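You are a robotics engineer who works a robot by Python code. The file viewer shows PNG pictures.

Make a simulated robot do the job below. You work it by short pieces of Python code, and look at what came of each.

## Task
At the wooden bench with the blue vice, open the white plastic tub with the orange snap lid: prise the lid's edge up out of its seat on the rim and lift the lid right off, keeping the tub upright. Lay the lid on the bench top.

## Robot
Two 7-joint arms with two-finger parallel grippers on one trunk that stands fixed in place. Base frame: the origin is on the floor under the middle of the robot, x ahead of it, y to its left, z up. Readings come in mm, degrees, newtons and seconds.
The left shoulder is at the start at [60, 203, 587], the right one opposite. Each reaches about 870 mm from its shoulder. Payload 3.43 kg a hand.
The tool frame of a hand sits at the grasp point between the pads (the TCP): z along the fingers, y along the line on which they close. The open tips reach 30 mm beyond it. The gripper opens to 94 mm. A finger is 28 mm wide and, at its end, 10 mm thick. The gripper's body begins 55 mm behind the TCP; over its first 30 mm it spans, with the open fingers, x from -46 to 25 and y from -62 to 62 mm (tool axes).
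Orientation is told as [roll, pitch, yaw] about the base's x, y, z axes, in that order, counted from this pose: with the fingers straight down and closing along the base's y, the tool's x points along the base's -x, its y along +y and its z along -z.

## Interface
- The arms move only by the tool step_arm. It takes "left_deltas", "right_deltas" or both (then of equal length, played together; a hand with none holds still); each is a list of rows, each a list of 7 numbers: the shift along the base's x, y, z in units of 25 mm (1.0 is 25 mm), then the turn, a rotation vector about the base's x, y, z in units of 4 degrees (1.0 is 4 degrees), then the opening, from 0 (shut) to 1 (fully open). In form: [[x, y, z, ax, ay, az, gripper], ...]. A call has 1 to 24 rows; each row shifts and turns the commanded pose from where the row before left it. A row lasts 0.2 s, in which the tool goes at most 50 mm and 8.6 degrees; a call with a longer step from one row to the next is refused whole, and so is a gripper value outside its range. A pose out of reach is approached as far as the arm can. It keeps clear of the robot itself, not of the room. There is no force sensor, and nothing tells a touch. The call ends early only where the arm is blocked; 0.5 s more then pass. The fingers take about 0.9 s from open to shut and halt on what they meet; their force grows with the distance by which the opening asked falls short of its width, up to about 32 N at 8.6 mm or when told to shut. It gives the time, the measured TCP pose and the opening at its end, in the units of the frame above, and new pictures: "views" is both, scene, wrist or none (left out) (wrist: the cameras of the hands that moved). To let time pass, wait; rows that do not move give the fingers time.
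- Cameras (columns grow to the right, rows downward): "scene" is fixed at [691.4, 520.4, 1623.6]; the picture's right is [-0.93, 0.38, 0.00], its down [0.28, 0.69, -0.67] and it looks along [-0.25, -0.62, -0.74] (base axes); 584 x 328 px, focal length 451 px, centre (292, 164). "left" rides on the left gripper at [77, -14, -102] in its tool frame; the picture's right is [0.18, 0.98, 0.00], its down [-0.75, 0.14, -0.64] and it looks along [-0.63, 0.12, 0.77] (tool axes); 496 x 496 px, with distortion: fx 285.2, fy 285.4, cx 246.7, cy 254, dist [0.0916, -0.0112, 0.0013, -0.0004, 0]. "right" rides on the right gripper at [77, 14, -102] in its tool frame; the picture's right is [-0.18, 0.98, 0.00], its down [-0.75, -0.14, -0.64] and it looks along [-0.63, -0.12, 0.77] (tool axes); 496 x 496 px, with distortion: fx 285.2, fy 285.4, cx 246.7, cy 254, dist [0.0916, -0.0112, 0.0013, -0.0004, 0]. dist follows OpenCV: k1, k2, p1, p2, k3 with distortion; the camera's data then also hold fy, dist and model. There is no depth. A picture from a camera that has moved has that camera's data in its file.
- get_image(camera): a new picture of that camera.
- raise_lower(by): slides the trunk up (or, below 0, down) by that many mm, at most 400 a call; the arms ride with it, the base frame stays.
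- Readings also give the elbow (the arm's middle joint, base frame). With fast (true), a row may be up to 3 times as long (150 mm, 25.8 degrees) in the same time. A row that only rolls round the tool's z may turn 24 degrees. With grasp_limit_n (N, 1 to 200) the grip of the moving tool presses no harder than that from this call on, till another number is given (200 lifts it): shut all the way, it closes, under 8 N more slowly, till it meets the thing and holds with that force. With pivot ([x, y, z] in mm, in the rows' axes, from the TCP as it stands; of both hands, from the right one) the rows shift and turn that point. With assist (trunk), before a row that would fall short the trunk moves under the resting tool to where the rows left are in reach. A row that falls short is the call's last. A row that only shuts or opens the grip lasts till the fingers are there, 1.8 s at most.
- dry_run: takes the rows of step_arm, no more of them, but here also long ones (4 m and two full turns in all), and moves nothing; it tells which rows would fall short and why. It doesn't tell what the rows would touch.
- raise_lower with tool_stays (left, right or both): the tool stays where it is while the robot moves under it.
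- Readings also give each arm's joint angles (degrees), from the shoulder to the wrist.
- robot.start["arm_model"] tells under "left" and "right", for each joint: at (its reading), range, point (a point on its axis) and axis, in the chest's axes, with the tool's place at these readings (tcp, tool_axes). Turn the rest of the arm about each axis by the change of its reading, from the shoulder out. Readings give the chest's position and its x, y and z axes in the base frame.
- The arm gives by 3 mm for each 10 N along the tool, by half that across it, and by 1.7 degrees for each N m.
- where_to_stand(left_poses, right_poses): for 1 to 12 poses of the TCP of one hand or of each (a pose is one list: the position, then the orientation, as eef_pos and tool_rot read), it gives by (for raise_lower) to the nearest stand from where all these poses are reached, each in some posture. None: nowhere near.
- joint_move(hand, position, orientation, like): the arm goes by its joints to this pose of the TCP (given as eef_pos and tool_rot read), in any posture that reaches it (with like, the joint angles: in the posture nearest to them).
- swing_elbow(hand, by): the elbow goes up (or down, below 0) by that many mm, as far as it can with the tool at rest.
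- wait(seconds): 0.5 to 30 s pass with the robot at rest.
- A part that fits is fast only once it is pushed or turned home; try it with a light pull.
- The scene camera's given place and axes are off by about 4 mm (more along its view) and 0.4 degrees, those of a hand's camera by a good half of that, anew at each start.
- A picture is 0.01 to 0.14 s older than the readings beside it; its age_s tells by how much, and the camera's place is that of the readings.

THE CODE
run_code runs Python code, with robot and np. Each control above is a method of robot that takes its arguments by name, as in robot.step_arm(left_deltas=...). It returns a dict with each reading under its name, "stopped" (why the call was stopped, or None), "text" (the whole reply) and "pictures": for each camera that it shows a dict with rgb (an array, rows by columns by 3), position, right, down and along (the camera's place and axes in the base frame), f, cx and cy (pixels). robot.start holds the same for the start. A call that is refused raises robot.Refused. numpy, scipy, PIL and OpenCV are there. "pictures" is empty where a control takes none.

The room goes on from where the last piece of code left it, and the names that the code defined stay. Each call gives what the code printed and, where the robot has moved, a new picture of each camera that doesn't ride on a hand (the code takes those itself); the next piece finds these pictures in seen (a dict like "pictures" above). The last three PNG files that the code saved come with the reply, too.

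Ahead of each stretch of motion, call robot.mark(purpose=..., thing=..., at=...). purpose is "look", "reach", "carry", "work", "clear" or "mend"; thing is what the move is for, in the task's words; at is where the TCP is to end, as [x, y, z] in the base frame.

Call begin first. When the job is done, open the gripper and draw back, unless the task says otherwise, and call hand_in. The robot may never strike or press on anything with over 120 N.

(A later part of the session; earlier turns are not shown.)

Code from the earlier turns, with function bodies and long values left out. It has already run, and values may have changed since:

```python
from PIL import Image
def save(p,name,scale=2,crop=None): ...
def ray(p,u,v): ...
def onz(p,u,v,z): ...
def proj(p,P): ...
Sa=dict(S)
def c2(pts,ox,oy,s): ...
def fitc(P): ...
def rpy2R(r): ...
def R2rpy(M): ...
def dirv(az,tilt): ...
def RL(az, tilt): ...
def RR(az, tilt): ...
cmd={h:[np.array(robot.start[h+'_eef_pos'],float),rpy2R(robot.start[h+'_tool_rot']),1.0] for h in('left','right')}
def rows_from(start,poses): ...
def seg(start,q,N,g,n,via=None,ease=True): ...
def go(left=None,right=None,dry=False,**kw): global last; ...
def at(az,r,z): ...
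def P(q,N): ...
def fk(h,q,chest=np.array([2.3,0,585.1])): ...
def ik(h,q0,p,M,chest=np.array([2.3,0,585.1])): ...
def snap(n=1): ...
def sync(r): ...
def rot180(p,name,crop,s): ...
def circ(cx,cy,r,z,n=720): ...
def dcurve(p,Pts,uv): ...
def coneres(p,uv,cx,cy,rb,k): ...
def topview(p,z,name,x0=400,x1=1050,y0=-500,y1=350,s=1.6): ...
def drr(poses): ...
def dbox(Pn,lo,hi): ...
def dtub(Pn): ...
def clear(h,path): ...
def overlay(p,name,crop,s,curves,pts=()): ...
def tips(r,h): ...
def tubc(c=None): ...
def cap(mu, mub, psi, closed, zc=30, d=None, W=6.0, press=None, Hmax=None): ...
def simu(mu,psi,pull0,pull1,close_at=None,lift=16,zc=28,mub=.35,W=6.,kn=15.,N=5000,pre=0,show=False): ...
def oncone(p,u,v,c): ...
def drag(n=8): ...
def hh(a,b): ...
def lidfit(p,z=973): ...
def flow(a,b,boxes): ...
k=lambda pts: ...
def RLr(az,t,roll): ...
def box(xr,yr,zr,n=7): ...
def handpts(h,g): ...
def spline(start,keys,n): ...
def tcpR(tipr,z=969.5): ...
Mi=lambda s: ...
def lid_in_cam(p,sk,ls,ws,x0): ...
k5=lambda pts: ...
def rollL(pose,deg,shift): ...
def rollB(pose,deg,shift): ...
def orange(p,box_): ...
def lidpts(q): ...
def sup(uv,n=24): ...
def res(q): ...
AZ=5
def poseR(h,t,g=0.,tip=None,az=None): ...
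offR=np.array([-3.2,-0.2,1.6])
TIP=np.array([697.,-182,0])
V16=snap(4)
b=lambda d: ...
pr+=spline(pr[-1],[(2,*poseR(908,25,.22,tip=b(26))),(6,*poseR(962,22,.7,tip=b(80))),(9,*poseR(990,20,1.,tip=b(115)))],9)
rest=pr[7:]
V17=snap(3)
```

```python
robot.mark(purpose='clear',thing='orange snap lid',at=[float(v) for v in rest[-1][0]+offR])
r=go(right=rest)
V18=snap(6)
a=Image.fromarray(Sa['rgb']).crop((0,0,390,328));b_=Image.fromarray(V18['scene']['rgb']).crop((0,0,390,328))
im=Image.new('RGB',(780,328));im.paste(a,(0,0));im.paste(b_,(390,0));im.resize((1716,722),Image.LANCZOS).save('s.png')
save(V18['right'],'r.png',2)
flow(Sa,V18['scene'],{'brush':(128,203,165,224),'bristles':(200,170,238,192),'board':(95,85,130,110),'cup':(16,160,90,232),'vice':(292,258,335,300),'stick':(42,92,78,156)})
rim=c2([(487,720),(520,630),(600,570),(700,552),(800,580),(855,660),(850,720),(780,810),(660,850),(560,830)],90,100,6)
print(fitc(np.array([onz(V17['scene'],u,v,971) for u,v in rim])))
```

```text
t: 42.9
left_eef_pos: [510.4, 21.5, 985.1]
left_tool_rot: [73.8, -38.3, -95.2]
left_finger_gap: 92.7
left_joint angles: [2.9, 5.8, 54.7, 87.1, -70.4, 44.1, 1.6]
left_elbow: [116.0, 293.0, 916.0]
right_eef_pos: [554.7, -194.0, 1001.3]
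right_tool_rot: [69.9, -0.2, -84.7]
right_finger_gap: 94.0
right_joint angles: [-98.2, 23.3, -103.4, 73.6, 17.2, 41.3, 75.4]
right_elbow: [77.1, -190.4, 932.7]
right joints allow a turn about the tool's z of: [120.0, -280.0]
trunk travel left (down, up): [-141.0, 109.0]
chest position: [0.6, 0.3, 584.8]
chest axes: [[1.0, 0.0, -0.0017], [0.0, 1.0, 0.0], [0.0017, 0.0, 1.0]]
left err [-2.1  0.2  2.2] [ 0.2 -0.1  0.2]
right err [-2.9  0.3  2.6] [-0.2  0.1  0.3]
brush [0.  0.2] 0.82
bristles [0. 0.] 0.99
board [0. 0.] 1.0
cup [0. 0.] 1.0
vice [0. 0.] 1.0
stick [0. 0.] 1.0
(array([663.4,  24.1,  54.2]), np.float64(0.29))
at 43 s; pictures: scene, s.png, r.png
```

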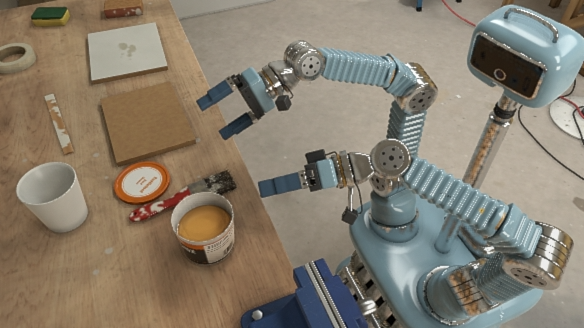

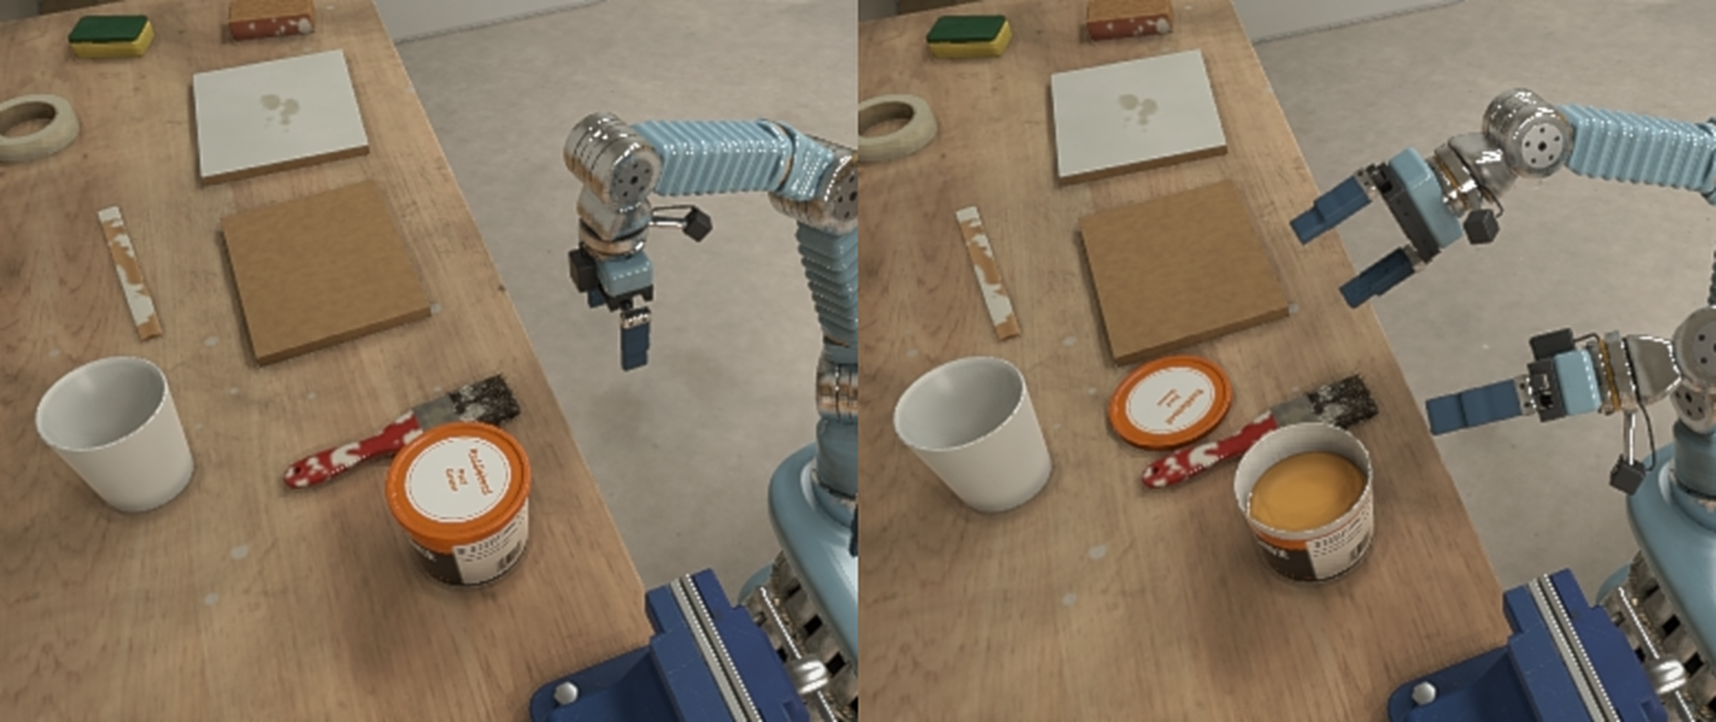

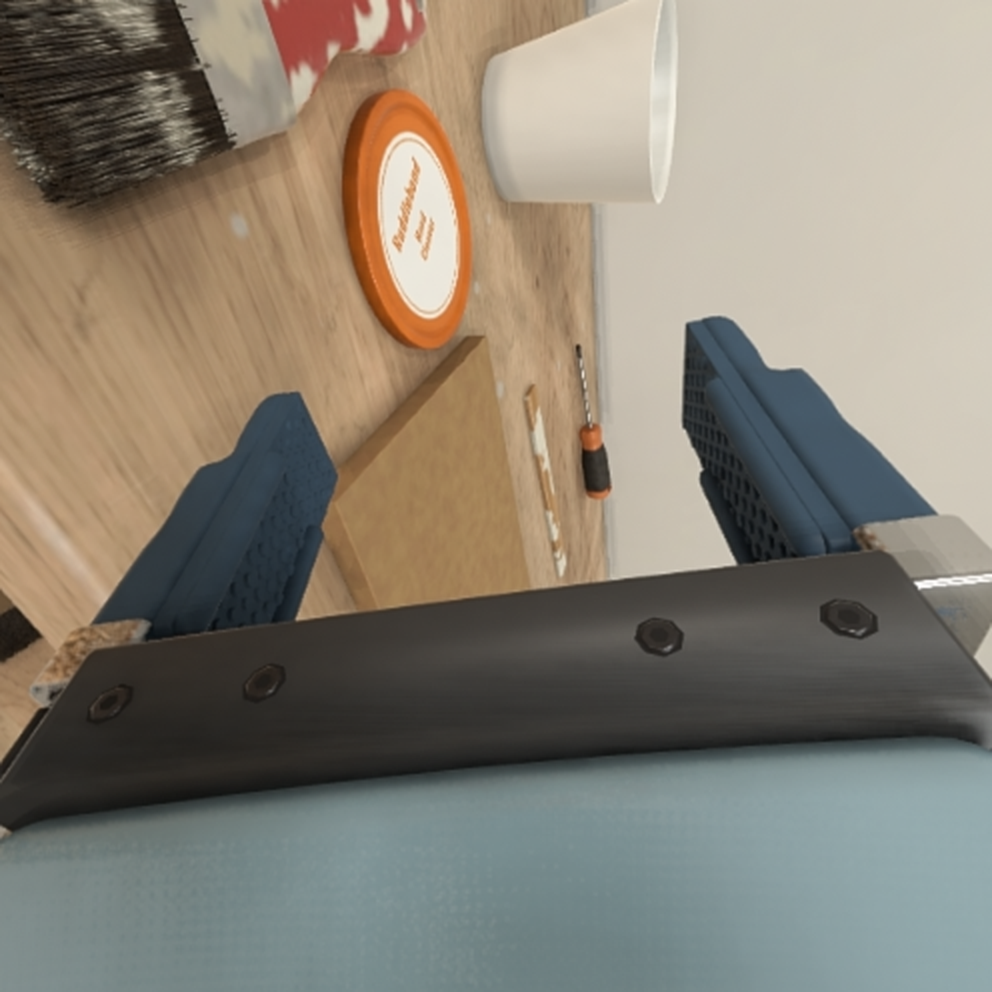

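Request:
hand_in()

```text
Handed in.
```

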